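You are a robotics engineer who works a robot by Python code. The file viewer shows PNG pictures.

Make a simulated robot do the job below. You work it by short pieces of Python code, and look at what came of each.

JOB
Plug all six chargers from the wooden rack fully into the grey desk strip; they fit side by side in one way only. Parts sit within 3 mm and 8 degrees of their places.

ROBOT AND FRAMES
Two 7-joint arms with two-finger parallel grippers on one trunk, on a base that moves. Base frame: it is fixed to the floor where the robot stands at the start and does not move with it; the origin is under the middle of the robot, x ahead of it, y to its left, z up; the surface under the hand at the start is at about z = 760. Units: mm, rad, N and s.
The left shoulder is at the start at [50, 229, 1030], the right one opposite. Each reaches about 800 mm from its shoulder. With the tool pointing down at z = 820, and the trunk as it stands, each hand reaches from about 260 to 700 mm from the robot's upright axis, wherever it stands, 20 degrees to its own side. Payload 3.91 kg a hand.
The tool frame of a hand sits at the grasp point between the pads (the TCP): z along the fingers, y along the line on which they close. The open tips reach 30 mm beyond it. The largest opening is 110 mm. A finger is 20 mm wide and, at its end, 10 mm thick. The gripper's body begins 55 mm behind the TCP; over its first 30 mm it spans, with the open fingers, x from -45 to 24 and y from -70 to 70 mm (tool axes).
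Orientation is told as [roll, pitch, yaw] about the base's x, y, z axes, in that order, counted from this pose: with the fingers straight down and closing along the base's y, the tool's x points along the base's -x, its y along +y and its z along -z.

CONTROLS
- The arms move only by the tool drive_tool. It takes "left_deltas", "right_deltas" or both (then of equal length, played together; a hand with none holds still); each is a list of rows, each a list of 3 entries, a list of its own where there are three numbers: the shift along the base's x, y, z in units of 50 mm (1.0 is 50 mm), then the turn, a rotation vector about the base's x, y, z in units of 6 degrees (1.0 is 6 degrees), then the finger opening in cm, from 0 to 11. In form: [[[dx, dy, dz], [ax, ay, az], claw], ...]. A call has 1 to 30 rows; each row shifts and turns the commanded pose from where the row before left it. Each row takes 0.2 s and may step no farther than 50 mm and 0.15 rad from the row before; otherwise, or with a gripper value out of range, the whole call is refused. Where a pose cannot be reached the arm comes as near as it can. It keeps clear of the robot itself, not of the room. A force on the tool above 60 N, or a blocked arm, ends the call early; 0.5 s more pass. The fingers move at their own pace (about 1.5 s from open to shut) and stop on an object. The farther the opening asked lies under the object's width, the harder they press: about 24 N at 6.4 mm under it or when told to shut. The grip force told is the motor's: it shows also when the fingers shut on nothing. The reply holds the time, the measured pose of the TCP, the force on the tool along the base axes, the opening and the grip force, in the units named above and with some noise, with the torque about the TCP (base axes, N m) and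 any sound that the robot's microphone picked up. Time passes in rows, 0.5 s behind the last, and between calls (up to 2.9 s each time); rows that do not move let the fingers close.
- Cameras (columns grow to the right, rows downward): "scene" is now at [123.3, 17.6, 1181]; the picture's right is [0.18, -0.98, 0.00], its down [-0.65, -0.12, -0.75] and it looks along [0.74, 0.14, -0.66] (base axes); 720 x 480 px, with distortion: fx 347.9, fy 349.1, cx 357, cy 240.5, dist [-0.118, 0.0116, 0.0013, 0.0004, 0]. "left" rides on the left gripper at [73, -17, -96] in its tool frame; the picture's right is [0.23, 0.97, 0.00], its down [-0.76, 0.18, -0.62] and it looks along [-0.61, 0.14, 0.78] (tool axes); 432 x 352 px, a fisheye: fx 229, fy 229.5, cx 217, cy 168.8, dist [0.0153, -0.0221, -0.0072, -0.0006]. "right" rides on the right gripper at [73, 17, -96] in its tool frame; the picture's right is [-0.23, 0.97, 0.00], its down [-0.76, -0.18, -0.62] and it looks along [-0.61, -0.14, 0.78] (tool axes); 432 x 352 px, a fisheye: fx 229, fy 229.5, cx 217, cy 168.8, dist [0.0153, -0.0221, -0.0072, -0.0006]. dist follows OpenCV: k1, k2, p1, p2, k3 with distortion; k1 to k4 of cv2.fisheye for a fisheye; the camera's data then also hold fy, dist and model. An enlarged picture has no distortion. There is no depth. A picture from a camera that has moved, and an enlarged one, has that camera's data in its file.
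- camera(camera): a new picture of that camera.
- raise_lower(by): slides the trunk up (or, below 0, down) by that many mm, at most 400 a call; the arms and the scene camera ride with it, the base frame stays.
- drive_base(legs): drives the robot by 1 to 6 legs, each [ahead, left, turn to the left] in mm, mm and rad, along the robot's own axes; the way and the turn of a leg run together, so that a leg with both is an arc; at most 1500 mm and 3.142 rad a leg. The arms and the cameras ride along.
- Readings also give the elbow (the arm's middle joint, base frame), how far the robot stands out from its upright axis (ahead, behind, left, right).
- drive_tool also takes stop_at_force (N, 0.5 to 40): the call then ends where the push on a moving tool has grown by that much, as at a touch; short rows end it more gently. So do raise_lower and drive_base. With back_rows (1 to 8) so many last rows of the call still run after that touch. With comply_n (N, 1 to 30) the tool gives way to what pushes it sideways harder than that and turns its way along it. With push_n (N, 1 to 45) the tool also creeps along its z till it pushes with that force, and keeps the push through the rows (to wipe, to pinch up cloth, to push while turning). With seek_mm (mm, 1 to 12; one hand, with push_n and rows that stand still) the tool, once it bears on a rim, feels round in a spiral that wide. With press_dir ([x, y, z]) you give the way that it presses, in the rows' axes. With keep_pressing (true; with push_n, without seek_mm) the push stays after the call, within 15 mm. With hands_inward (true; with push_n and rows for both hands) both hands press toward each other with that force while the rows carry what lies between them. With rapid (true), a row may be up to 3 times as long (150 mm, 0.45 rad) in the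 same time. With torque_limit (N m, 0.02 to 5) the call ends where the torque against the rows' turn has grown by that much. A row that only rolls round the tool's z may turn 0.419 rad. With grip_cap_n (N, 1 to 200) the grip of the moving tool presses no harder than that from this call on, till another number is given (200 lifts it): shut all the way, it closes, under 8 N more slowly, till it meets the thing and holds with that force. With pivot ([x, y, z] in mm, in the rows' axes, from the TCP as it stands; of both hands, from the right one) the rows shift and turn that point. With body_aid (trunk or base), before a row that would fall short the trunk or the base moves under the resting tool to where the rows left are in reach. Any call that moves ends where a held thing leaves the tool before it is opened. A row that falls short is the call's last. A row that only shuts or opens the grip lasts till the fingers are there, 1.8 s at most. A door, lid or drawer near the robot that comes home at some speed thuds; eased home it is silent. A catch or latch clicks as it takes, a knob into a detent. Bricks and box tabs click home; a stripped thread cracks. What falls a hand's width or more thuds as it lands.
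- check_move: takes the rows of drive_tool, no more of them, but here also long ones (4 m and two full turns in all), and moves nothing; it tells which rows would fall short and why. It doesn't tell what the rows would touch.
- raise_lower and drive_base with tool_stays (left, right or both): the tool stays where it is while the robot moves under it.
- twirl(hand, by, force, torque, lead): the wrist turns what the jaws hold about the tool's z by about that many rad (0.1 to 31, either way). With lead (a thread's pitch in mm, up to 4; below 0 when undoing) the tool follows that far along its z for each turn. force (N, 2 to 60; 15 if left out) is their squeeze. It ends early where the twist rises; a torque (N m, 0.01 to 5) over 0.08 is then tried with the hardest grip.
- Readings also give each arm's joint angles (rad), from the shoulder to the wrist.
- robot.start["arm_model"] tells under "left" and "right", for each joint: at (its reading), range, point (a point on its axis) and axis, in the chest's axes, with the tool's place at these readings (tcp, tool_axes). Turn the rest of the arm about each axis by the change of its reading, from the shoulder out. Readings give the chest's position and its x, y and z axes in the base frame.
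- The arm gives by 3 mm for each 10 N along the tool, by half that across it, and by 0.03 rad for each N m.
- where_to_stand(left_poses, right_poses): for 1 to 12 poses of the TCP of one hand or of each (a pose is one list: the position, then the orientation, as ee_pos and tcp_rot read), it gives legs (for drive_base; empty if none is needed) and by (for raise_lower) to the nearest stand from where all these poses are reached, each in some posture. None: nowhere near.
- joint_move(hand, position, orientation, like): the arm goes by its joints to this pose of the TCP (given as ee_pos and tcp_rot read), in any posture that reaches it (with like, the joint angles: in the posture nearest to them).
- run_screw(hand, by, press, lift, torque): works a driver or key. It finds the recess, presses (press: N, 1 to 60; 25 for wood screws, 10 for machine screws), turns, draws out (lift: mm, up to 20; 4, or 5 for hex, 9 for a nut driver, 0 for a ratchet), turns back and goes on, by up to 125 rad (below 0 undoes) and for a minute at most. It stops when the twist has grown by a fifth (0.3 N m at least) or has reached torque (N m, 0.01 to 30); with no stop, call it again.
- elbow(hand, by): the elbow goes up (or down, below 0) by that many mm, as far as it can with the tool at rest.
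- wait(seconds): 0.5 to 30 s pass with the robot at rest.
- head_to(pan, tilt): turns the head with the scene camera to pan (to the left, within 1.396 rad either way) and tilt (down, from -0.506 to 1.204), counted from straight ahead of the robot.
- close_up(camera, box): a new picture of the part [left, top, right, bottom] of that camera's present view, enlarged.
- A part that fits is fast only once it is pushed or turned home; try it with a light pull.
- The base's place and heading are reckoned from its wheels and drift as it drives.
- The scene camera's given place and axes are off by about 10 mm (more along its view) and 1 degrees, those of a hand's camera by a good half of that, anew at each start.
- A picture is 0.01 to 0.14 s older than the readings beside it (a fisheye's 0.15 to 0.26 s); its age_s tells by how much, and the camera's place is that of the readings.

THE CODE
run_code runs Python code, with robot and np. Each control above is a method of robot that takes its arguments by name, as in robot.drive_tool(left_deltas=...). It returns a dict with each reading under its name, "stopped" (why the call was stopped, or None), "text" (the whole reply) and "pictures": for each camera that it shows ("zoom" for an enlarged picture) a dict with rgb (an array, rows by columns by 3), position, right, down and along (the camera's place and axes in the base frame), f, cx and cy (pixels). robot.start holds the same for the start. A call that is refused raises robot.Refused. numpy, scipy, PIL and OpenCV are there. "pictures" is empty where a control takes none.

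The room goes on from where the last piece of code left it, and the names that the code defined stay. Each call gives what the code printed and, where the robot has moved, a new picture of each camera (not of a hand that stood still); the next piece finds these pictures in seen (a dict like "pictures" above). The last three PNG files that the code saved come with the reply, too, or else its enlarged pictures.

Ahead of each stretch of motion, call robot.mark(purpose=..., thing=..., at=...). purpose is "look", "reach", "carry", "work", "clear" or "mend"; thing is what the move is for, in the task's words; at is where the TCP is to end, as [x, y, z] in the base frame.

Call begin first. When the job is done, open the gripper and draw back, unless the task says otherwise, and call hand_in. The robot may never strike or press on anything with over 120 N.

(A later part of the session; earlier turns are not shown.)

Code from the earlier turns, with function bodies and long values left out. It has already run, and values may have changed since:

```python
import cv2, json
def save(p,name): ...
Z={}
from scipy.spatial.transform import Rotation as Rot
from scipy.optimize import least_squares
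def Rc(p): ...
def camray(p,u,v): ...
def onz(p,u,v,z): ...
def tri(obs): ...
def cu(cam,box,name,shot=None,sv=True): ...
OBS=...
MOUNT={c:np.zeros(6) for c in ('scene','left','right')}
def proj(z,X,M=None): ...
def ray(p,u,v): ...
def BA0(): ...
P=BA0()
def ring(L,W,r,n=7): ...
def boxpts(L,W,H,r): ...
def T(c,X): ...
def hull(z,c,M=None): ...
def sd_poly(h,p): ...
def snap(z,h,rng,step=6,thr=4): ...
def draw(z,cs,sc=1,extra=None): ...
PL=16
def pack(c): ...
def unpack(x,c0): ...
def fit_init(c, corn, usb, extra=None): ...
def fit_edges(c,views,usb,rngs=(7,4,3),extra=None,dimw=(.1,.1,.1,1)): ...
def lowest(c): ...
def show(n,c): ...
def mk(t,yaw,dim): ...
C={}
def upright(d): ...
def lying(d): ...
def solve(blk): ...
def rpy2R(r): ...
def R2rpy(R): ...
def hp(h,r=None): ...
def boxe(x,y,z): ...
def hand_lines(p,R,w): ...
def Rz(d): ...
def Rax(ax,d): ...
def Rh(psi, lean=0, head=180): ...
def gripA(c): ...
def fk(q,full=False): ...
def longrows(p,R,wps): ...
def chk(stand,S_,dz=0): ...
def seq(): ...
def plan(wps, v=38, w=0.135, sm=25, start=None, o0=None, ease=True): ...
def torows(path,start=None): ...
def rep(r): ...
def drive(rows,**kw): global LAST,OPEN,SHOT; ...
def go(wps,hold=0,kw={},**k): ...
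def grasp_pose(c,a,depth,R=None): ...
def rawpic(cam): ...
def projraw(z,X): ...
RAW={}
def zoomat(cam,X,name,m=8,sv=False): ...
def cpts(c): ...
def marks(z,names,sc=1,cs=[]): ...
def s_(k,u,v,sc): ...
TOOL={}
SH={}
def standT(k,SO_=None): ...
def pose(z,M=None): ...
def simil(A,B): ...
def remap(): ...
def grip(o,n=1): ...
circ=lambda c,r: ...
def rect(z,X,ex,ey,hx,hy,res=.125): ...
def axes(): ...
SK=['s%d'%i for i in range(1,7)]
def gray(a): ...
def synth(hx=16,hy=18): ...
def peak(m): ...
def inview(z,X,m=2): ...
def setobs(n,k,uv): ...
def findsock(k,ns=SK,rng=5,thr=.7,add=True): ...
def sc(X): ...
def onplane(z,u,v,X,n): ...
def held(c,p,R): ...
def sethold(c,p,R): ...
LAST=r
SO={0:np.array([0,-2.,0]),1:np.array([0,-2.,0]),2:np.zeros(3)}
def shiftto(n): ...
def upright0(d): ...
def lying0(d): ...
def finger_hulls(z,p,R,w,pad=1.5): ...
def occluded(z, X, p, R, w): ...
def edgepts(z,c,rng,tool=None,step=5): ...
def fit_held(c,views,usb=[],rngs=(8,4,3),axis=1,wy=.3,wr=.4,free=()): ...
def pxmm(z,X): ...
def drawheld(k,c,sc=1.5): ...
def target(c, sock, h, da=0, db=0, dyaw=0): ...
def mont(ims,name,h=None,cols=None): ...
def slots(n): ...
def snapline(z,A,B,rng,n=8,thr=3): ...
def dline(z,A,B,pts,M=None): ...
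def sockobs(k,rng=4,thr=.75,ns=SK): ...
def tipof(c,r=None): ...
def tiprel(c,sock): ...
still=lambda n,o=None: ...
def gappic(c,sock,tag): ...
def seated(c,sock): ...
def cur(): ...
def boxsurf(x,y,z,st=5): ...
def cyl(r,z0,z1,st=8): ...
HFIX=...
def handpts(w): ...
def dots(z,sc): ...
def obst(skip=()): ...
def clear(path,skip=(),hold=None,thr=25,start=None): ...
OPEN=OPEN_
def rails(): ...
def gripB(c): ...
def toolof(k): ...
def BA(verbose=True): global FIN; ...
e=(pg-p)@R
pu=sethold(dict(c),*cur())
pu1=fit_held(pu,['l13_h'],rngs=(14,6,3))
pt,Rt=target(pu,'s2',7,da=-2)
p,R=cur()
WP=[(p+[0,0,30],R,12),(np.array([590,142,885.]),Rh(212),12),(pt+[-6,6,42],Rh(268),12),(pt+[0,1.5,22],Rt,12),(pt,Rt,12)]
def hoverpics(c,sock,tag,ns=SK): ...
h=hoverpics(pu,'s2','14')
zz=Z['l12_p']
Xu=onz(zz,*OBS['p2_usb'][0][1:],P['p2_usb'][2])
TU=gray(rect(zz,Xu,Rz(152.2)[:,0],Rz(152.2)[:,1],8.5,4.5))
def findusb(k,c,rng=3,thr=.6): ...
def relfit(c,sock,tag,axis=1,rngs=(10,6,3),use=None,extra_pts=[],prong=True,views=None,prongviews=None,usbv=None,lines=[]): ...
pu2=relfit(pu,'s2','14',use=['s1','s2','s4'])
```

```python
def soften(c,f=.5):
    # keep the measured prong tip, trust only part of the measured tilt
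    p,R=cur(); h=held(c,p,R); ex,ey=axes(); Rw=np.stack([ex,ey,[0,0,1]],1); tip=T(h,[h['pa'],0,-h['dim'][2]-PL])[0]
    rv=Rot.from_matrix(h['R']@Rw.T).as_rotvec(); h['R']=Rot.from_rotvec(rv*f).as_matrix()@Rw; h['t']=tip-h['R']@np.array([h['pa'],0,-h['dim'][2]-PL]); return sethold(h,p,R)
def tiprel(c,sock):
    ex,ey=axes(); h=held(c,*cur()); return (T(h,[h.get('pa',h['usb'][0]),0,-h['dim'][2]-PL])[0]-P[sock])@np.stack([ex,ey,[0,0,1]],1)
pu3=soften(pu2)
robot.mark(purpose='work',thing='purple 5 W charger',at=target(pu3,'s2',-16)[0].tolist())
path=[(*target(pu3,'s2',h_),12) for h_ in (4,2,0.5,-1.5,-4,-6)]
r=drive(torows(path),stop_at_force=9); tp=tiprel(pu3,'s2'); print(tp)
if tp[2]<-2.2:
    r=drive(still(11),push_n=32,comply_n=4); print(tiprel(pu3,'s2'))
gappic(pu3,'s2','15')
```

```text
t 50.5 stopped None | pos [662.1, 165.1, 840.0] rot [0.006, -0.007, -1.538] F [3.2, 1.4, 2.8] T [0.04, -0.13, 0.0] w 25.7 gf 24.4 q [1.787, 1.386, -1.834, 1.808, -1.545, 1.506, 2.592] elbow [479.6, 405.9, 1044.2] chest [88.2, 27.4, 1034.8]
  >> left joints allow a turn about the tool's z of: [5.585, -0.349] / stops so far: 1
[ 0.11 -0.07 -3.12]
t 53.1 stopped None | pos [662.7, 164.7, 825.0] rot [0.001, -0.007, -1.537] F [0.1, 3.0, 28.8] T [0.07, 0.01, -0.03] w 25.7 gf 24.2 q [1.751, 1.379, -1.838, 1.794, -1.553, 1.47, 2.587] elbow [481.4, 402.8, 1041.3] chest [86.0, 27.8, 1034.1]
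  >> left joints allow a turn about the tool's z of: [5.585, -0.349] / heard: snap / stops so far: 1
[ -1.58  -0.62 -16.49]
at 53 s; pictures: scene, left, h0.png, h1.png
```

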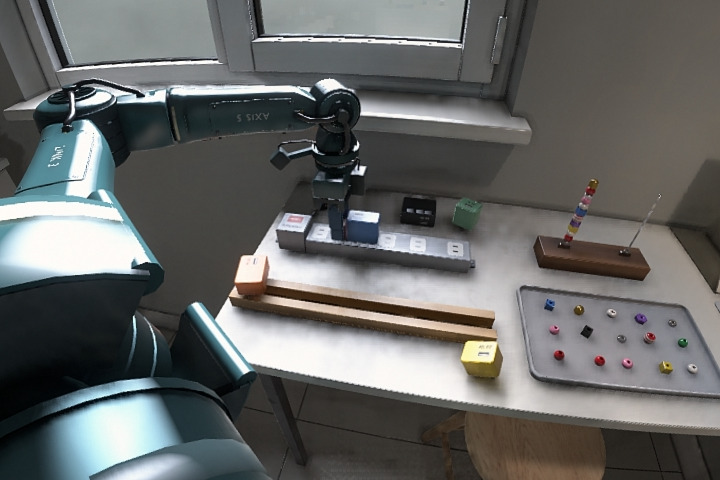

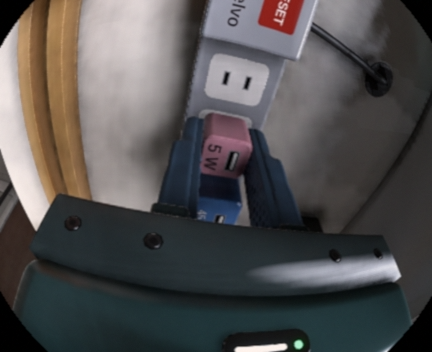

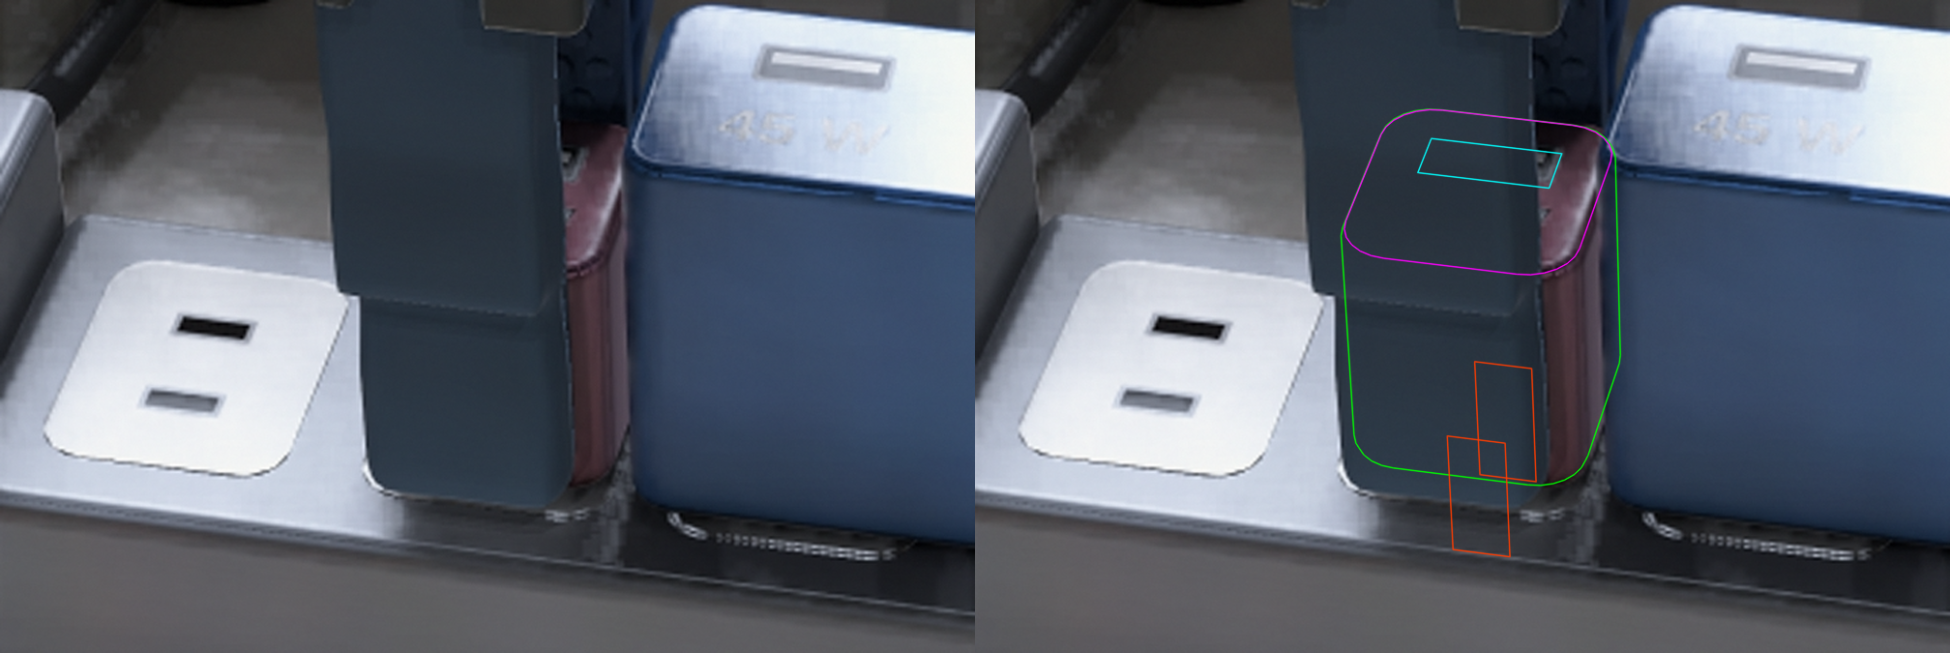

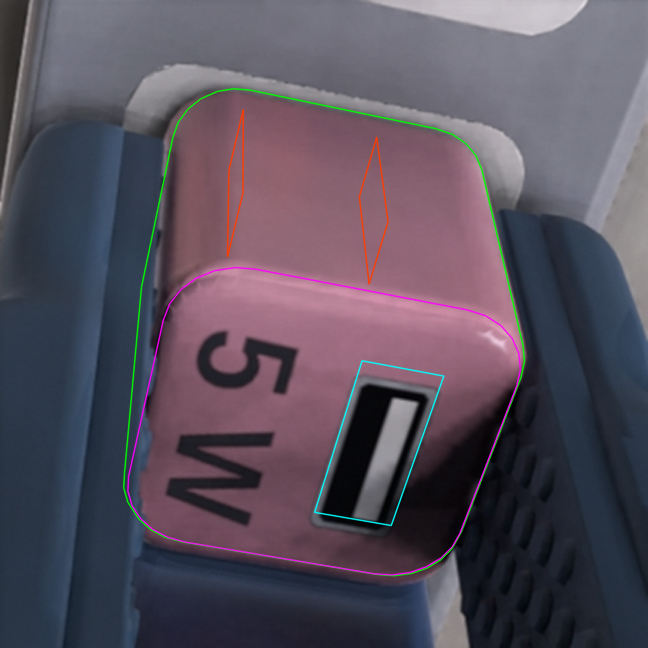

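```python
C['p']=seated(pu3,'s2')
S0=robot.start['pictures']['scene']; S0.update(cam='scene',shot='scene0',stand=0); Sn=rawpic('scene')
print('stick top',tri([(S0,553,148),(Sn,595,181)]),sc(onz(S0,531,210,790)),sc(onz(Sn,566,241,790)), sc(onz(Sn,625,250,790)))
o_,d_=ray(Sn,595,181); base=onz(Sn,566,241,790); t_=np.linalg.norm((base-o_)[:2])/np.linalg.norm(d_[:2]); print(base,o_+t_*d_)
_ob=obst
def obst(skip=()):
    O=_ob(skip); ex,ey=axes(); Rw=np.stack([ex,ey,[0,0,1]],1); o=np.r_[P['s1'][:2],0]
    def add(n,x,y,z): O[n]=(o+Rw@np.array([np.mean(x),np.mean(y),np.mean(z)]),Rw,np.array([x[1]-x[0],y[1]-y[0],z[1]-z[0]])/2)
    add('beads',(372,590),(5,75),(761,795)); add('stick',(400,435),(20,60),(761,905)); return O
c=C['g']; hg=np.degrees(np.arctan2(c['R'][1,0],c['R'][0,0])); print(hg,c['t'])
for lean in (15,20,25,30,35):
    Rg=Rh(hg+180,lean,hg+180); cen=T(c,[0,0,-18])[0]; pg=cen+Rg[:,2]*(12-30)
    A_=c['R'][:,0]*[1,1,0]
    pre=pg-55*A_+[0,0,22]
    o_=OPEN; OPEN=52; print(lean,pg); clear(plan([(pg,Rg,52)],start=(pre,Rg)),start=(pre,Rg),thr=30); OPEN=o_
    g=sethold(dict(c),pg,Rg); g['pa']=0; pi,Ri=target(g,'s1',-16)
    print('   ',robot.check_move(left_deltas=longrows(*cur(),[(cur()[0]+[0,0,70],cur()[1]),(pre+[-40,0,30],Rg),(pre,Rg),(pg,Rg),(pg+[-50,-10,60],Rg),(np.array([640,80,920.]),Rh(170,lean,170)),(pi+[0,0,60],Ri),(pi,Ri)]))['text'])
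```

```text
stick top (array([ 699.86, -215.44,  932.95]), [0.1, 0.1]) [428.02  48.69 790.  ] [434.59  59.35 790.  ] [543.38  55.32 790.  ]
[ 735.88 -232.22  790.  ] [ 735.34 -233.28  914.91]
63.37996717826687 [764.4  -53.24 818.96]
15 [762.51 -57.44 818.35]
clearance {('body', 'sill'): (-5.6, 3.3), ('fing', 'g'): (8.1, 3.7), ('wrist', 'sill'): (17.8, 3.7), ('cam', 'sill'): (21.9, 3.7), ('body', 'stick'): (25.0, 0.0), ('fing', 'desk'): (25.8, 3.7), ('fing', 'strip'): (28.7, 2.0)} rows 4
    every row is in reach
20 [761.84 -58.78 817.88]
clearance {('body', 'sill'): (-2.1, 3.7), ('fing', 'g'): (8.1, 3.7), ('body', 'stick'): (16.6, 0.0), ('wrist', 'sill'): (21.1, 3.7), ('fing', 'desk'): (25.3, 3.7), ('cam', 'sill'): (28.4, 3.7), ('fing', 'strip'): (28.6, 1.7)} rows 4
    every row is in reach
25 [761.19 -60.08 817.28]
clearance {('body', 'sill'): (3.0, 3.7), ('body', 'stick'): (7.8, 0.0), ('fing', 'g'): (8.1, 3.7), ('wrist', 'stick'): (23.7, 0.0), ('fing', 'desk'): (24.9, 3.7), ('wrist', 'sill'): (25.3, 3.7), ('fing', 'strip'): (28.6, 1.7)} rows 4
    every row is in reach
30 [760.57 -61.32 816.55]
clearance {('body', 'stick'): (-0.9, 0.0), ('fing', 'g'): (8.1, 3.7), ('body', 'sill'): (8.5, 3.7), ('wrist', 'stick'): (12.8, 0.0), ('fing', 'desk'): (24.6, 3.7), ('fing', 'strip'): (28.6, 1.7)} rows 4
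    every row is in reach
35 [759.98 -62.51 815.71]
clearance {('body', 'stick'): (-6.9, 0.0), ('wrist', 'stick'): (2.2, 0.0), ('fing', 'g'): (8.1, 3.7), ('body', 'sill'): (14.7, 3.7), ('fing', 'desk'): (24.4, 3.7), ('fing', 'strip'): (28.8, 1.7)} rows 4
    every row is in reach
at 53 s; pictures: scene
```

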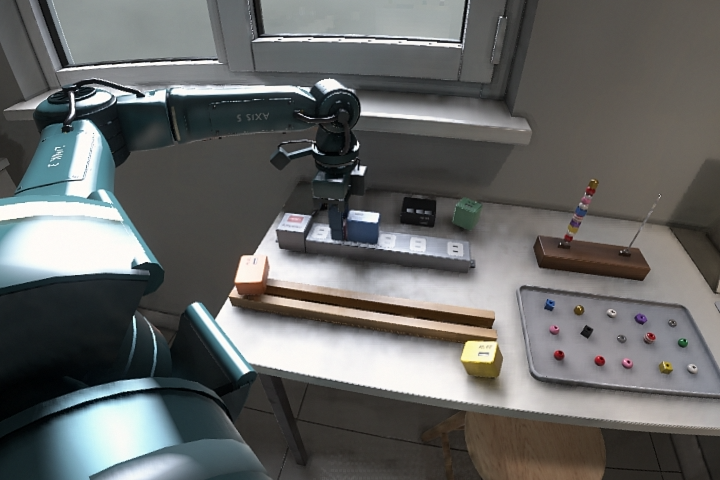

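```python
_ob2=obst
def obst(skip=()):
    O=_ob2(skip); ex,ey=axes(); Rw=np.stack([ex,ey,[0,0,1]],1); o=np.r_[P['s1'][:2],0]
    x,y,z=(405,445),(15,68),(761,935); O['stick']=(o+Rw@np.array([np.mean(x),np.mean(y),np.mean(z)]),Rw,np.array([x[1]-x[0],y[1]-y[0],z[1]-z[0]])/2); return O
lean=36; Rg=Rh(hg+180,lean,hg+180); cen=T(c,[1,0,-19])[0]; pg=cen+Rg[:,2]*(12-30); print(pg)
pre=pg+[-36,-26,20]
p,R=cur()
WP=[(p+[0,0,62],R,42),(np.array([670,60,905.]),Rh(258,18,245),60),(pre+[-24,6,28],Rg,68),(pre,Rg,68)]
o_=OPEN; OPEN=42; clear(plan(WP,sm=18),thr=30); OPEN=68
clear(plan([(pg+[-9,-14,7],Rg,62),(pg,Rg,54)],start=(pre,Rg),v=15,sm=10),start=(pre,Rg),thr=30); OPEN=o_
g=sethold(dict(c),pg,Rg); g['pa']=0; pi,Ri=target(g,'s1',7); print(pi)
WP2=[(pg+[-12,-3,8],Rg,20),(pg+[-40,-3,36],Rg,20),(pg+[-80,30,85],Rh(225,lean,225),20),(np.array([640,110,925.]),Rh(160,lean,160),20),(pi+[0,0,45],Ri,20),(pi,Ri,20)]
w_=LAST['left_grip_width']; LAST['left_grip_width']=36; clear(plan(WP2,start=(pg,Rg),sm=14),start=(pg,Rg),skip='g',hold=g,thr=25); LAST['left_grip_width']=w_
print(robot.check_move(left_deltas=longrows(p,R,WP+[(pg,Rg)]+WP2))['text'])
```

```text
[760.32 -61.85 814.53]
clearance {('wrist', 'stick'): (-3.6, 11.7), ('fing', 'g'): (3.4, 11.7), ('fing', 'p'): (6.9, 0.0), ('fing', 'b'): (7.7, 1.7), ('fing', 'strip'): (9.0, 0.0), ('body', 'stick'): (14.0, 11.7)} rows 12
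clearance {('wrist', 'stick'): (-7.3, 2.0), ('fing', 'g'): (-0.5, 1.0), ('fing', 'strip'): (11.7, 1.3), ('body', 'stick'): (14.8, 0.0), ('body', 'sill'): (16.1, 5.7), ('fing', 'desk'): (23.4, 5.7)} rows 6
[661.5  209.66 850.11]
clearance {('wrist', 'stick'): (0.3, 0.0), ('held', 'p'): (2.5, 24.3), ('prong', 'desk'): (3.2, 0.0), ('prong', 'strip'): (7.0, 24.7), ('held', 'block'): (7.2, 24.7), ('fing', 'p'): (14.4, 24.7), ('prong', 'block'): (17.8, 24.7), ('body', 'sill'): (17.9, 0.0), ('prong', 'p'): (18.9, 23.3), ('held', 'desk'): (19.0, 0.0), ('prong', 'b'): (19.9, 18.7), ('held', 'strip'): (23.0, 24.7), ('fing', 'block'): (24.8, 24.7)} rows 25
every row is in reach
at 53 s; pictures: scene
```

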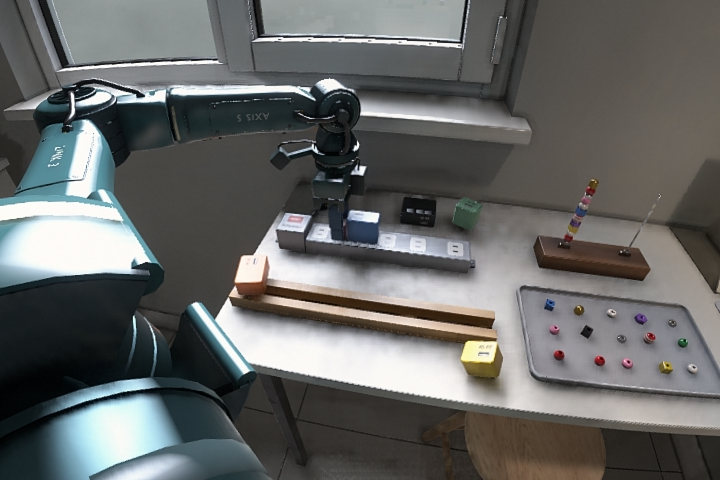

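```python
print(list(RAW))
cu('scene',[530,165,670,285],'s16_bead',sv=False)
cu('right',[270,130,380,215],'r16_bead',sv=False)
def crop(z,b,s): return cv2.resize(z['rgb'][b[1]:b[3],b[0]:b[2]],None,fx=s,fy=s,interpolation=cv2.INTER_CUBIC)
L1=RAW[('left',1)]; R1=[v for k,v in RAW.items() if k[0]=='right' and v['stand']==1][0]
mont([crop(L1,(0,140,100,240),6),crop(R1,(200,130,300,230),6)],'h0.png')
mont([Z['s16_bead']['rgb'],Z['r16_bead']['rgb']],'h1.png')
```

```text
[('left', 1), ('left', 5), ('scene', 5), ('right', 5), ('left', 6), ('scene', 6), ('right', 6), ('scene', 7), ('left', 7), ('right', 7), ('scene', 8), ('left', 8), ('right', 8), ('scene', 9), ('left', 9), ('scene', 10), ('left', 10), ('left', 12), ('scene', 12), ('left', 14), ('left', 15), ('scene', 15), ('right', 15), ('left', 18), ('scene', 18), ('right', 18), ('left', 20), ('scene', 21), ('left', 21), ('right', 21), ('scene', 23), ('left', 23)]
at 53 s; pictures: h0.png, h1.png
```

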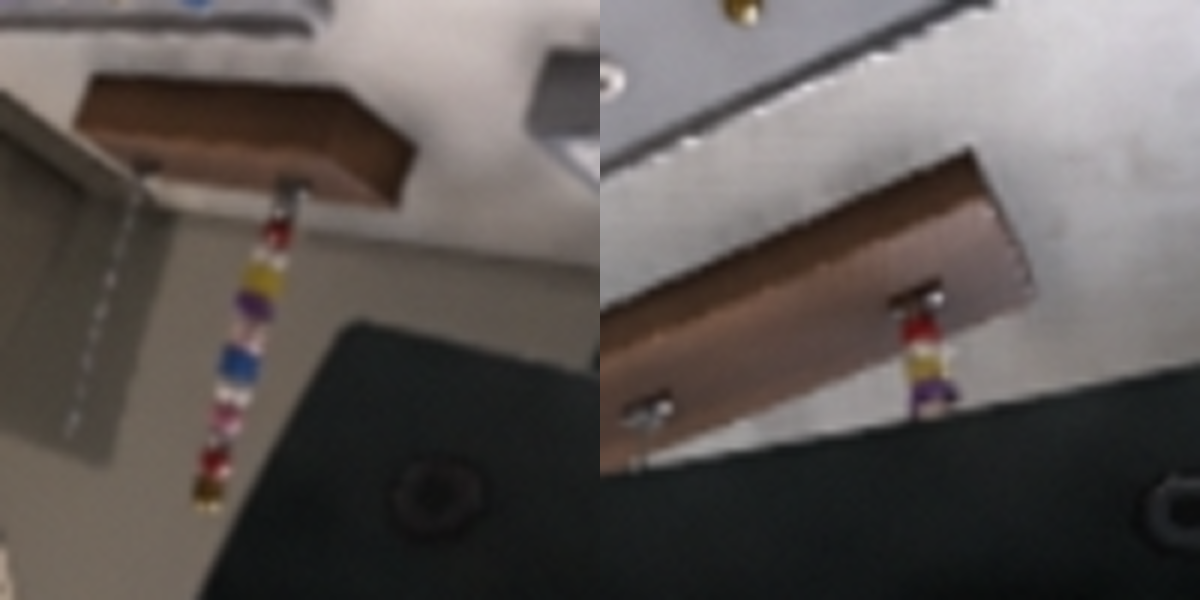

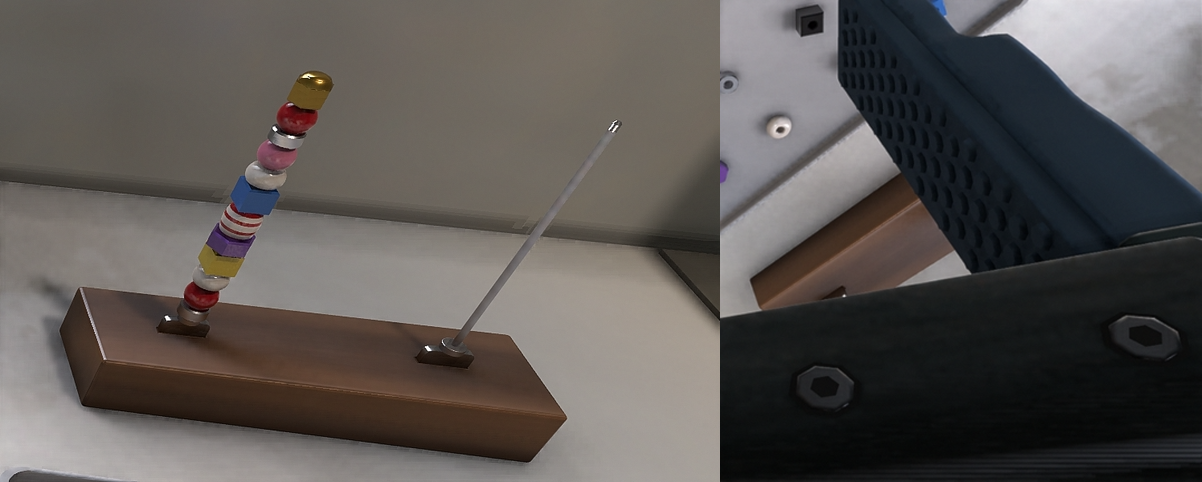

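```python
top=tri([(Z['s16_bead'],316,76),(L1,207/6,140+505/6)]); bs=tri([(Z['s16_bead'],186,326),(L1,290/6,140+187/6),(R1,200+(918-600)/6,130+298/6)])
print(top,bs,sc(top[0]),sc(bs[0]))
STK=top[0]
def obst(skip=()):
    O=_ob2(skip); O['stick']=(np.r_[STK[:2],(761+STK[2]+3)/2],np.eye(3),np.array([10,10,(STK[2]+3-761)/2])); return O
a_=np.random.RandomState(0).randn(900,3); a_/=np.linalg.norm(a_,axis=1)[:,None]
HFIX['wrist']=np.r_[cyl(38,-150,-107),a_*60+[0,0,-190]]
pre=pg+[-27,-26,26]
WP=[(p+[0,0,62],R,42),(np.array([670,60,905.]),Rh(258,18,245),60),(pre+[-24,6,30],Rg,70),(pre,Rg,70)]
o_=OPEN; OPEN=42; clear(plan(WP,sm=18),thr=35); OPEN=70
clear(plan([(pg+[-9,-14,10],Rg,64),(pg,Rg,54)],start=(pre,Rg),v=15,sm=10),start=(pre,Rg),thr=35); OPEN=o_
```

```text
(array([ 717.63, -223.77,  924.59]), [0.4, 0.4]) (array([ 713.1 , -221.21,  795.3 ]), [1.6, 1.1, 1.8]) [425.53  41.39 924.59] [422.82  36.96 795.3 ]
clearance {('fing', 'g'): (5.3, 11.3), ('fing', 'p'): (6.9, 0.0), ('fing', 'b'): (7.7, 1.7), ('fing', 'strip'): (9.0, 0.0), ('wrist', 'stick'): (18.8, 11.7), ('body', 'stick'): (25.9, 11.7), ('body', 'sill'): (33.4, 11.7)} rows 12
clearance {('wrist', 'stick'): (4.7, 3.0), ('fing', 'g'): (5.5, 0.0), ('body', 'sill'): (16.1, 5.7), ('fing', 'strip'): (18.6, 1.3), ('fing', 'desk'): (23.4, 5.7), ('body', 'stick'): (26.5, 0.0), ('fing', 'k'): (30.9, 5.7)} rows 6
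at 53 s; pictures: none, as the robot has not moved
```

```python
lean=33; Rg=Rh(hg+180,lean,hg+180); cen=T(c,[1,0,-20.5])[0]; pg=cen+Rg[:,2]*(12-30); print(pg)
pre=pg+[-36,-24,38]
def release(o,up,comp=12,dirv=(0,0,1.)):
    # open in place, then draw straight back; 'comp' takes back the depth that the push added to the aim
    d=np.array(dirv,float); rows=[[[0,0,0],[0,0,0],o/10]]
    for i,f in enumerate((.15,.3,.33,.22)):
        s=d*up*f+(np.array([0,0,comp]) if i==0 else 0); rows.append([(s/50).tolist(),[0,0,0],o/10])
    p0=cur()[0]; r=drive(rows); print('rose',cur()[0]-p0); return r
robot.mark(purpose='clear',thing='purple 5 W charger',at=(cur()[0]+[0,0,58]).tolist())
r=release(42,58)
robot.mark(purpose='reach',thing='green 30 W charger',at=pg.tolist())
p,R=cur()
WP=[(np.array([668,70,905.]),Rh(259,16,245),60),(pre+[-24,10,24],Rg,70),(pre,Rg,70)]
bst=clear(plan(WP,sm=18),thr=35)
assert min(v[0] for v in bst.values())>8
r=go(WP,sm=18,hold=1)
```

```text
[760.69 -61.15 813.56]
t 54.7 stopped None | pos [662.1, 168.8, 881.2] rot [-0.008, 0.002, -1.537] F [0.4, 0.1, 1.2] T [-0.03, 0.02, 0.0] w 41.8 gf 0.1 q [1.829, 1.381, -1.745, 1.794, -1.499, 1.642, 2.588] elbow [481.3, 404.9, 1052.5] chest [87.7, 27.9, 1033.7]
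  >> left joints allow a turn about the tool's z of: [5.585, -0.349] / stops so far: 1
rose [-1.22  0.18 56.73]
clearance {('fing', 'g'): (11.7, 9.7), ('fing', 'b'): (18.4, 0.0), ('fing', 'strip'): (30.9, 9.7), ('body', 'stick'): (31.8, 9.7), ('fing', 'p'): (34.3, 0.0)} rows 10
t 57.5 stopped None | pos [723.4, -83.4, 850.5] rot [0.001, 0.578, -2.033] F [-0.2, -0.4, -0.6] T [0.0, 0.03, 0.05] w 70.1 gf 0.0 q [1.665, 0.283, -1.894, 0.922, -1.756, 1.775, 2.274] elbow [544.4, 84.7, 1057.1] chest [88.0, 27.1, 1035.7]
  >> left joints allow a turn about the tool's z of: [5.236, -0.698] / stops so far: 1
  err [-0.68  0.63  0.07] [ 0.21 -0.25  0.02]
at 58 s; pictures: scene, left
```

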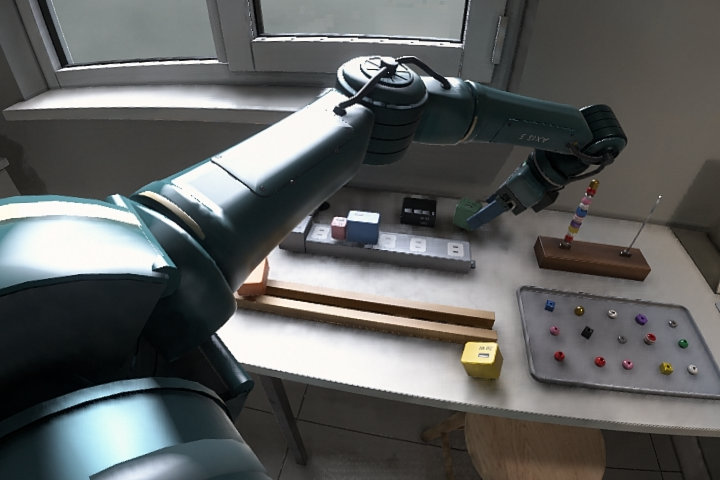

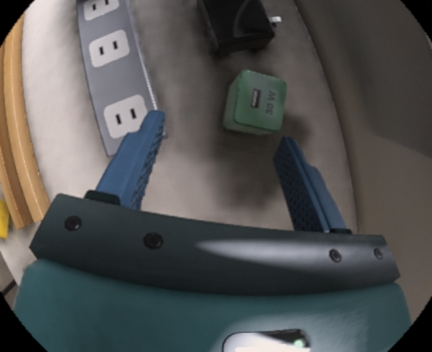

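```python
p,R=cur()
zoomat('left',cpts(C['g']),'l17_g',m=10); zoomat('left',cpts(C['k']),'l17_k',m=8); zoomat('left',[P['s4'],P['s6']],'l17_s',m=16); cu('left',[330,0,432,160],'l17_sill',sv=False)
zoomat('scene',cpts(C['g']),'s17_g',m=8); cu('scene',[440,90,640,240],'s17_w',sv=False); zoomat('scene',[P['s4'],P['s6']],'s17_s',m=14); zoomat('scene',np.r_[cpts(C['p']),cpts(C['b'])],'s17_pb',m=10); zoomat('scene',cpts(C['k']),'s17_k')
findsock('l17_s'); findsock('s17_s')
for k,n in (('l17_g','g'),('s17_g','g'),('l17_k','k'),('s17_k','k')):
    for o in findusb(k,C[n]): setobs(n+'_usb',k,o[1:])
ex,ey=axes(); sill=lambda a,z:np.array([np.r_[(P['s1']+s*ex+a*ey)[:2],z] for s in (150,340)])
mont([draw(Z['l17_g'],[C['g']],1.5),draw(Z['l17_k'],[C['k']],1.5),draw(Z['l17_sill'],[],1.5,[sill(140,951),sill(140,926),sill(200,761)])],'h0.png')
z=Z['s17_w']; im=draw(z,[],1.6,[sill(140,951),sill(140,926)])
for k,X in handpts(70).items():
    if k in('body','wrist','cam'):
        for q in proj(z,p+X[::3]@R.T): cv2.circle(im,tuple(int(a*1.6) for a in q),1,(255,255,0),-1)
mont([im],'h1.png')
mont([draw(Z['s17_pb'],[C['p'],C['b']],1.3),draw(Z['s17_g'],[C['g']],1.3)],'h2.png')
```

```text
l17_s {'s4': (0.95, np.float32(-1.77), np.float32(-0.67)), 's5': (0.97, np.float32(-1.41), np.float32(-0.74)), 's6': (0.97, np.float32(-1.05), np.float32(-0.9))}
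s17_s {'s4': (0.88, np.float32(-0.07), np.float32(-0.27)), 's5': (0.91, np.float32(-0.11), np.float32(-0.23)), 's6': (0.97, np.float32(-0.19), np.float32(-0.24))}
usb l17_g 0.91 0.25 -0.03
usb s17_g 0.61 -0.26 0.22
usb l17_k 0.39 0.39 -1.01
usb s17_k 0.53 -0.01 -0.21
at 58 s; pictures: h0.png, h1.png, h2.png
```

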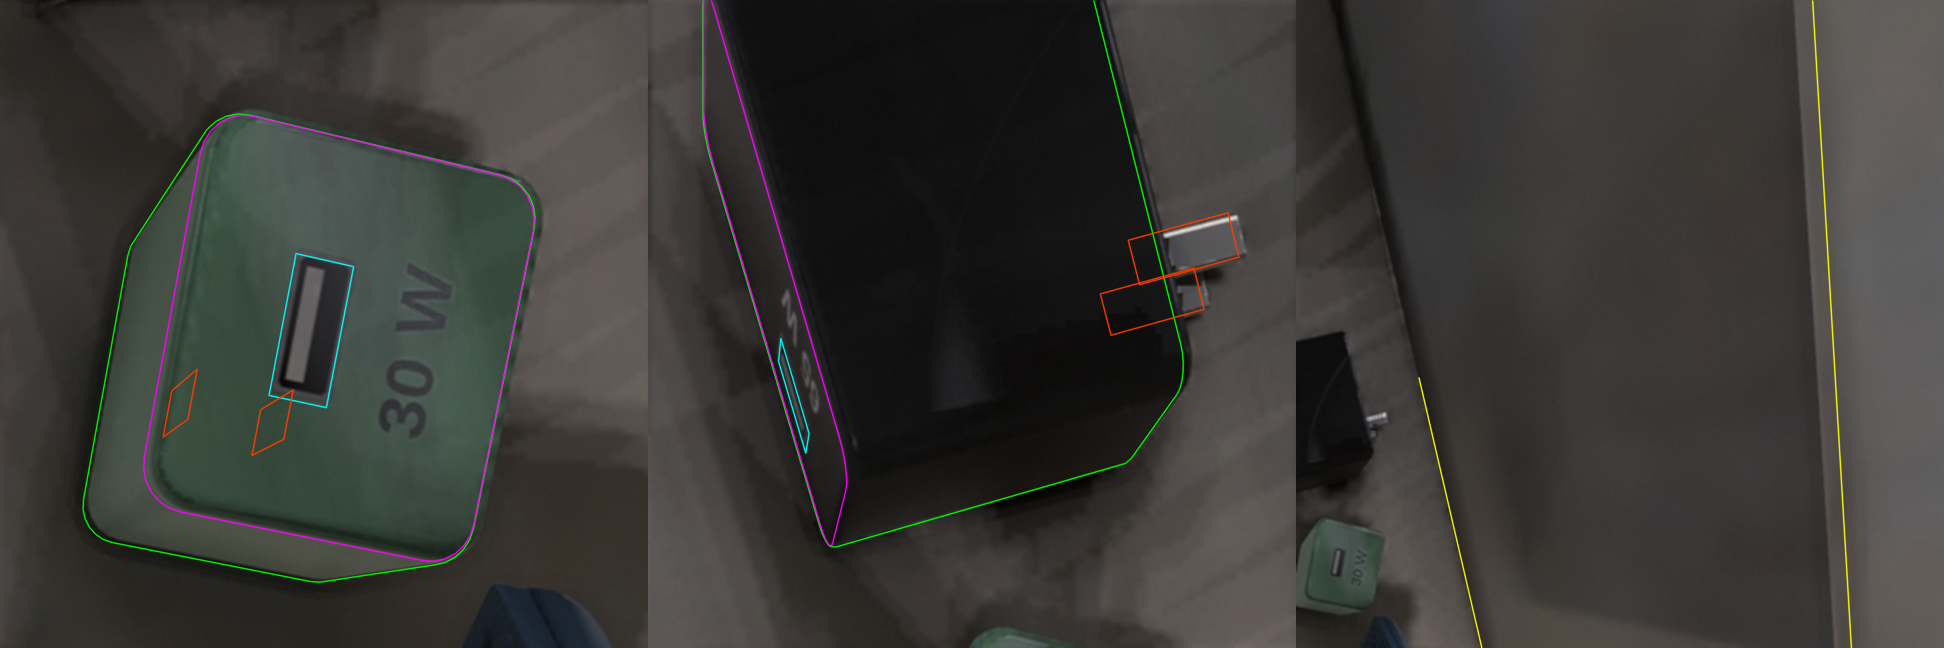

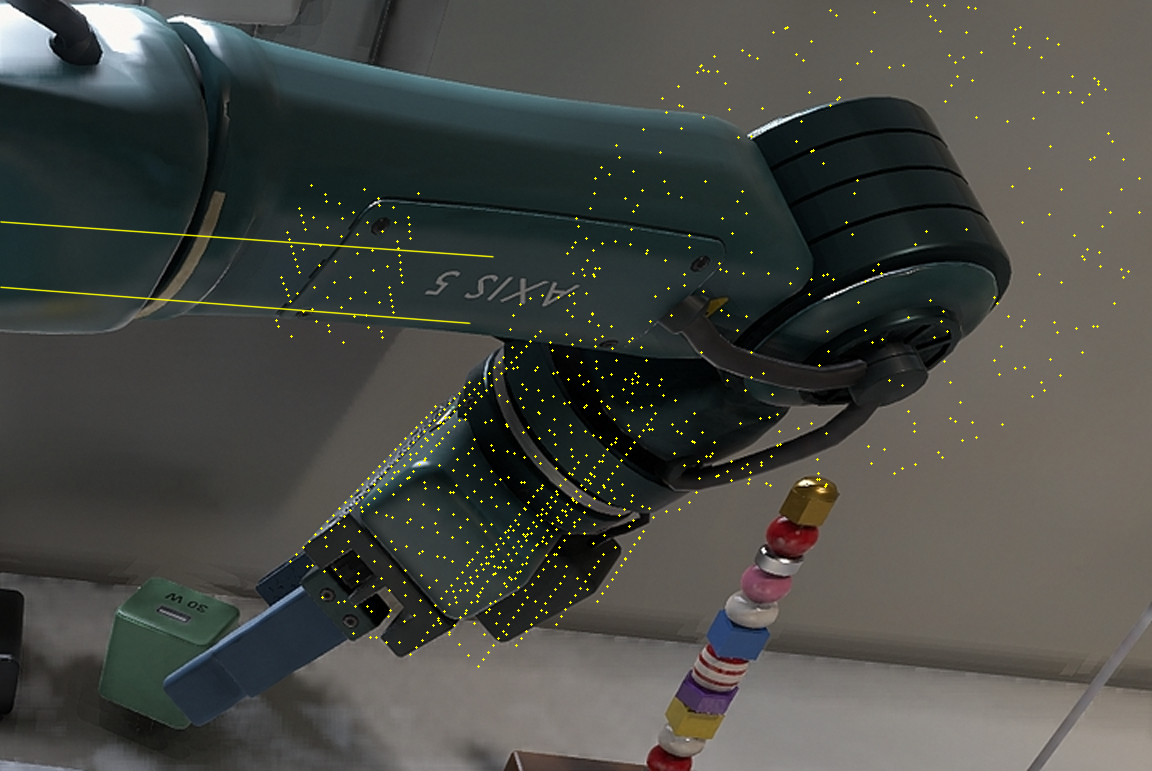

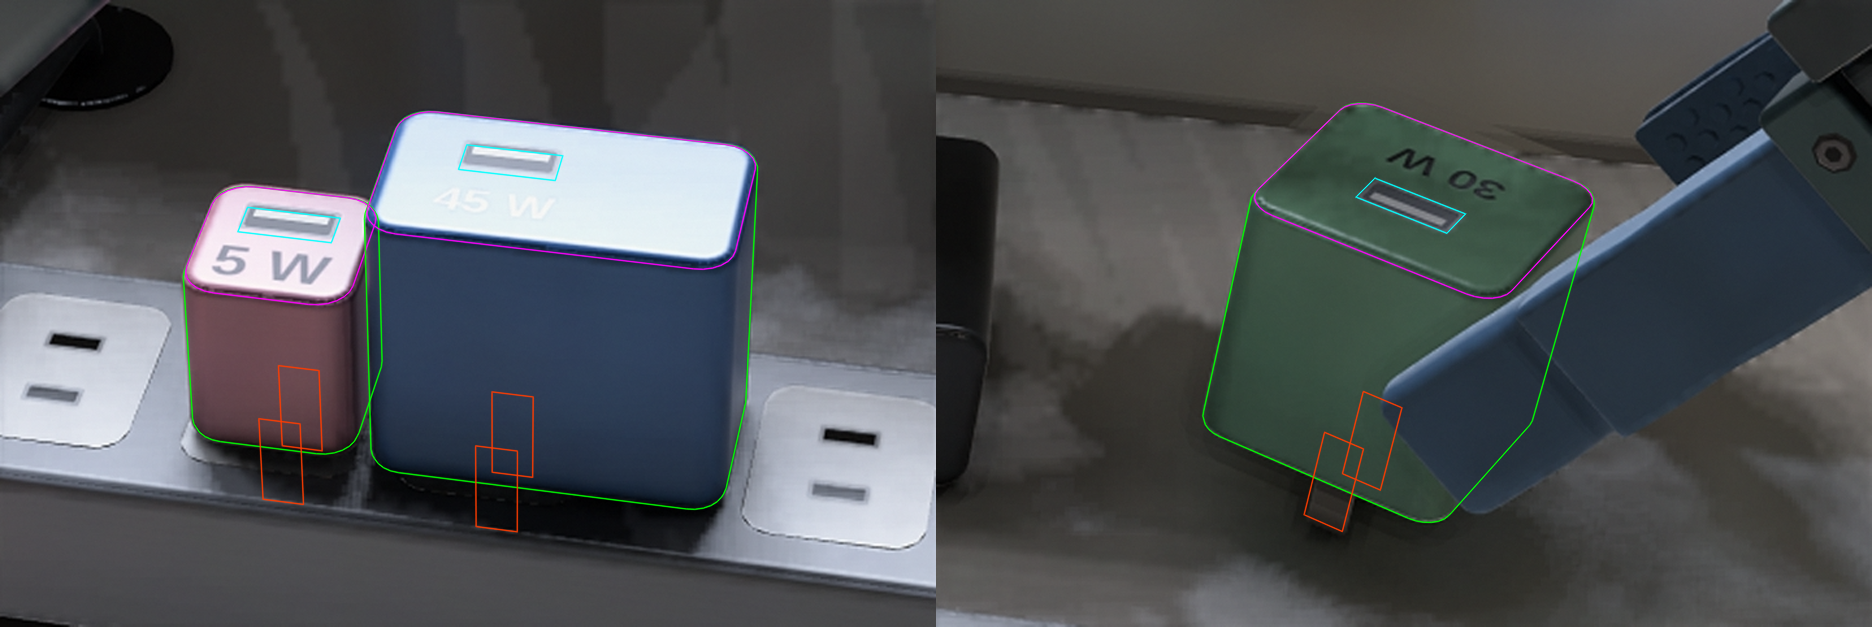

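```python
def upright1(d): return d['R'][:2,2]*3000
C['g']=fit_edges(C['g'],['s_g','s2_g','s3_g','l3_g','l17_g'],OBS['g_usb'],rngs=(4,3),extra=upright1); show('g',C['g']); c=C['g']
hg=np.degrees(np.arctan2(c['R'][1,0],c['R'][0,0]))
Rg=Rh(hg+180,lean,hg+180); cen=T(c,[1,0,-20.5])[0]; pg=cen+Rg[:,2]*(12-30); print(pg)
WP=[(pg+[-12,-17,15],Rg,66),(pg+[-4,-8,4],Rg,58),(pg,Rg,52)]
path=plan(WP,v=11,sm=10); bst=clear(path,thr=35)
assert min(v[0] for v in bst.values())>5
robot.mark(purpose='reach',thing='green 30 W charger',at=pg.tolist())
r=go(WP,v=11,sm=10,kw=dict(stop_at_force=4))
p,R=cur(); e=(pg-p)@R; print('off',e)
if r['stopped'] is None and abs(e[1])<2 and np.abs(e).max()<3.5: r=grip(20,2)
```

```text
g t [765.43 -53.35 818.38] dim [39.3  35.65 41.2   4.32] usb [0.29 3.75] a [0.449, 0.894, 0.0] c [-0.0, 0.0, 1.0] mad 0.62 low (np.float64(777.1748930269682), array([761.18, 761.18, 761.18, 761.18]))
[761.48 -61.22 812.97]
clearance {('fing', 'g'): (1.7, 2.0), ('wrist', 'stick'): (12.0, 5.3), ('body', 'sill'): (12.8, 7.7), ('fing', 'strip'): (19.4, 3.0), ('fing', 'desk'): (21.4, 7.7), ('fing', 'k'): (30.3, 7.7), ('body', 'stick'): (32.4, 0.0)} rows 8
Traceback (most recent call last):
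  File "code61", line 8, in <module>
    assert min(v[0] for v in bst.values())>5
           ^^^^^^^^^^^^^^^^^^^^^^^^^^^^^^^^^
AssertionError
at 58 s; pictures: none, as the robot has not moved
```

```python
WP=[(pg+[-20,-21,30],Rg,76),(pg+[-8,-14,16],Rg,70),(pg+[-3,-6,4],Rg,60),(pg,Rg,52)]
path=plan(WP,v=11,sm=10); bst=clear(path,thr=35)
assert min(v[0] for v in bst.values())>5
robot.mark(purpose='reach',thing='green 30 W charger',at=pg.tolist())
r=go(WP,v=11,sm=10,kw=dict(stop_at_force=4))
p,R=cur(); e=(pg-p)@R; print('off',e)
if r['stopped'] is None and abs(e[1])<2 and np.abs(e).max()<3.5: r=grip(20,2)
```

```text
clearance {('fing', 'g'): (6.8, 1.7), ('body', 'sill'): (12.8, 7.0), ('wrist', 'stick'): (13.8, 5.7), ('fing', 'desk'): (21.4, 7.7), ('fing', 'strip'): (22.2, 3.3), ('fing', 'k'): (30.3, 7.7), ('body', 'stick'): (32.3, 0.0)} rows 8
t 60.6 stopped None | pos [762.8, -61.5, 811.5] rot [-0.005, 0.569, -2.035] F [0.3, 0.2, 0.4] T [0.03, 0.02, -0.01] w 52.4 gf 0.0 q [1.581, 0.271, -1.913, 0.733, -1.787, 1.663, 2.143] elbow [543.8, 82.9, 1031.6] chest [88.0, 27.1, 1035.7]
  >> left joints allow a turn about the tool's z of: [5.061, -0.873] / stops so far: 1
  err [ 2.11 -1.35 -1.44] [-0.26  0.41  0.26]
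off [ 1.   -2.5  -1.06]
at 61 s; pictures: scene, left
```

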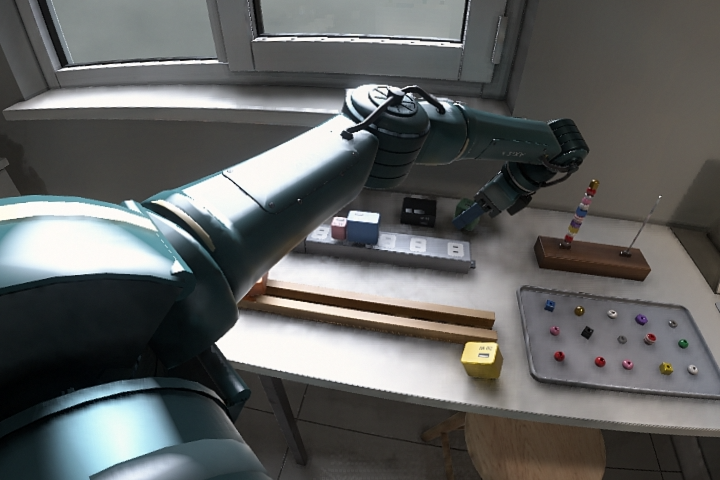

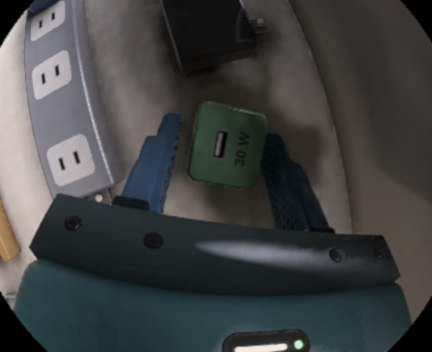

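```python
zoomat('left',cpts(C['g']),'l18_g',m=22); p,R=toolof('l18_g')
o=findusb('l18_g',C['g'],rng=4); X=onz(Z['l18_g'],*o[0][1:],C['g']['t'][2]); dX=X-T(C['g'],[*C['g']['usb'],0])[0]
e=(pg+dX-p)@R; print(dX,e)
mont([draw(Z['l18_g'],[C['g']],2,hand_lines(p,R,52.4))],'h0.png')
if abs(e[1])<4.5:
    sh=R[:,1]*e[1]
    r=drive([[(sh/50).tolist(),[0,0,0],4.6],[[0,0,0],[0,0,0],2.0],[[0,0,0],[0,0,0],2.0]])
```

```text
usb l18_g 0.96 0.91 -1.13
[1.42 0.31 0.  ] [ 1.77 -1.37 -0.57]
t 61.5 stopped None | pos [763.5, -60.4, 811.1] rot [-0.005, 0.569, -2.035] F [0.0, 0.1, 0.7] T [0.0, 0.02, 0.0] w 35.1 gf 24.4 q [1.583, 0.278, -1.913, 0.749, -1.787, 1.665, 2.15] elbow [543.0, 84.7, 1032.6] chest [88.0, 27.1, 1035.7]
  >> left joints allow a turn about the tool's z of: [5.061, -0.873] / stops so far: 1
at 62 s; pictures: scene, left, h0.png
```

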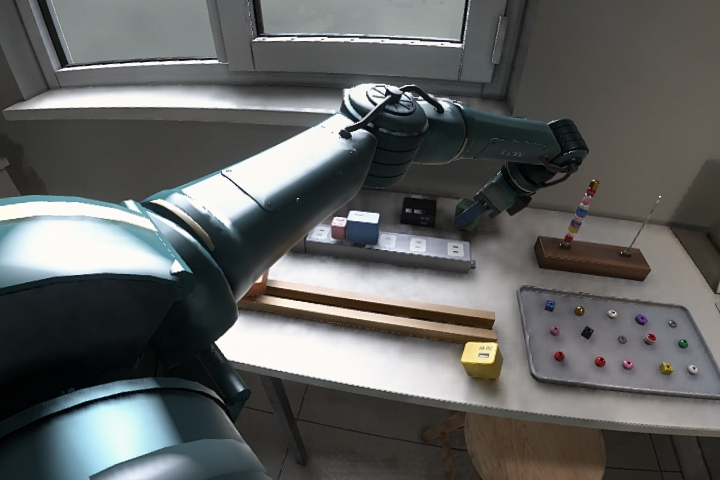

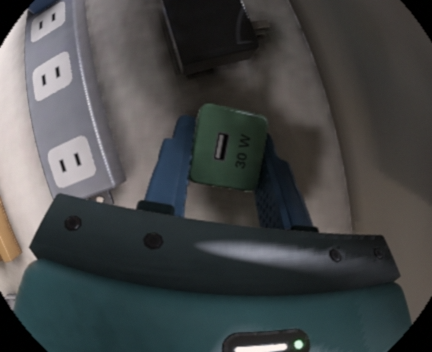

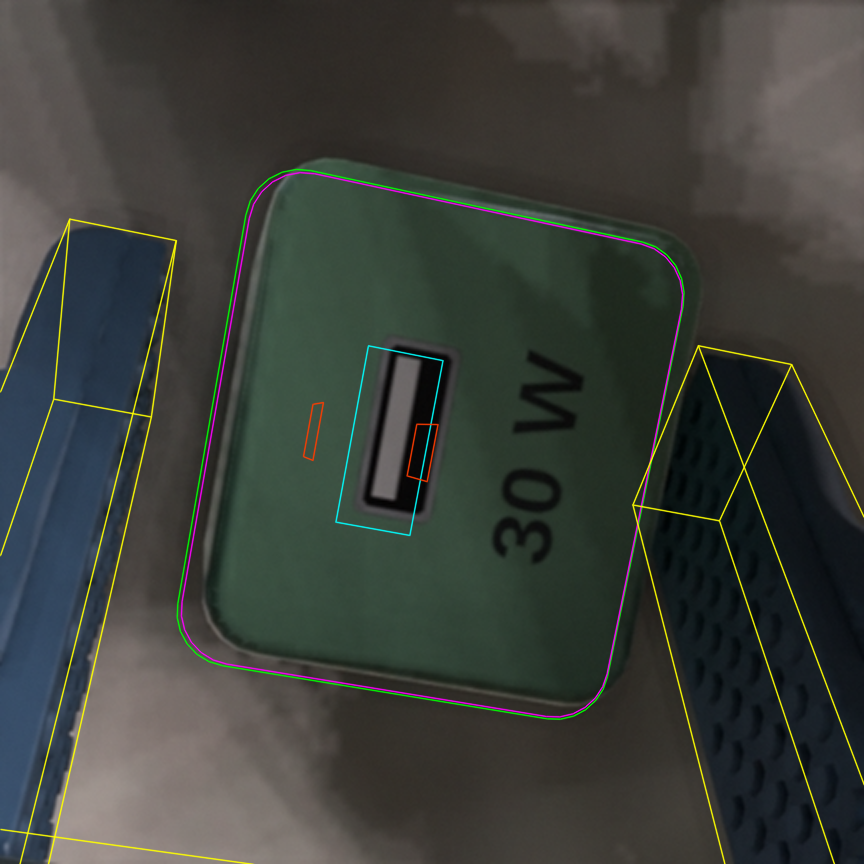

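```python
c=dict(C['g']); c['dim']=np.array([39.0,35.3,41.0,4.8]); c['usb']=np.array([0.2,4.0]); c['pa']=0.1
zoomat('left',cpts(c),'l19_h',m=12); p,R=toolof('l19_h'); TOOL['l19_h']=(p,R,LAST['left_grip_width'])
o=findusb('l19_h',c,rng=4); c['t']=c['t']+onz(Z['l19_h'],*o[0][1:],c['t'][2])-T(c,[*c['usb'],0])[0]
g=sethold(c,p,R); print(g['ht'],g['hR'].round(3).tolist()); g['ht'][1]=0
g['hR']=Rot.from_rotvec(np.cross(g['hR'][:,1],[0,-1,0])).as_matrix()@g['hR']
pi,Ri=target(g,'s1',7,da=-2); print(pi,R2rpy(Ri))
WP=[(p+[-12,-1,7],R,20),(p+[-42,0,34],R,20),(p+[-82,34,85],Rh(225,lean,225),20),(np.array([640,110,925.]),Rh(160,lean,160),20),(pi+[0,0,48],Ri,20),(pi+[0,0,20],Ri,20),(pi,Ri,20)]
path=plan(WP,sm=12); bst=clear(path,skip='g',hold=g,thr=25)
assert min(v[0] for k,v in bst.items() if k[1]!='desk')>3.5
robot.mark(purpose='carry',thing='green 30 W charger',at=target(g,'s1',-16)[0].tolist())
r=go(WP,sm=12,hold=1)
```

```text
usb l19_h 0.95 1.68 -0.85
[11.16 -0.51 -0.63] [[0.842, 0.002, 0.539], [0.006, -1.0, -0.005], [0.539, 0.007, -0.842]]
[661.61 211.29 847.81] [-0.    0.57  1.6 ]
clearance {('prong', 'desk'): (2.7, 0.0), ('held', 'p'): (4.8, 24.3), ('prong', 'strip'): (7.0, 24.7), ('held', 'block'): (7.1, 24.7), ('body', 'sill'): (12.5, 0.0), ('fing', 'p'): (13.2, 24.7), ('prong', 'block'): (15.8, 24.7), ('wrist', 'stick'): (16.7, 0.0), ('held', 'desk'): (18.6, 0.0), ('fing', 'block'): (20.7, 24.7), ('prong', 'p'): (21.0, 23.3), ('fing', 'desk'): (22.4, 0.0), ('prong', 'b'): (22.9, 18.7), ('held', 'strip'): (23.0, 24.7), ('fing', 'strip'): (23.7, 1.7)} rows 25
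t 66.9 stopped None | pos [660.3, 211.6, 848.0] rot [0.004, 0.568, 1.603] F [0.5, -0.1, -0.5] T [0.04, -0.01, 0.01] w 35.1 gf 23.6 q [1.95, 1.73, -1.953, 1.751, -1.154, 1.251, -1.014] elbow [401.1, 464.4, 1006.6] chest [88.0, 28.2, 1026.2]
  >> left joints allow a turn about the tool's z of: [1.92, -4.014] / stops so far: 1
  err [-1.08  0.52  0.77] [ 0.14  0.23 -0.05]
at 67 s; pictures: scene, left, 352_zoom.png
```

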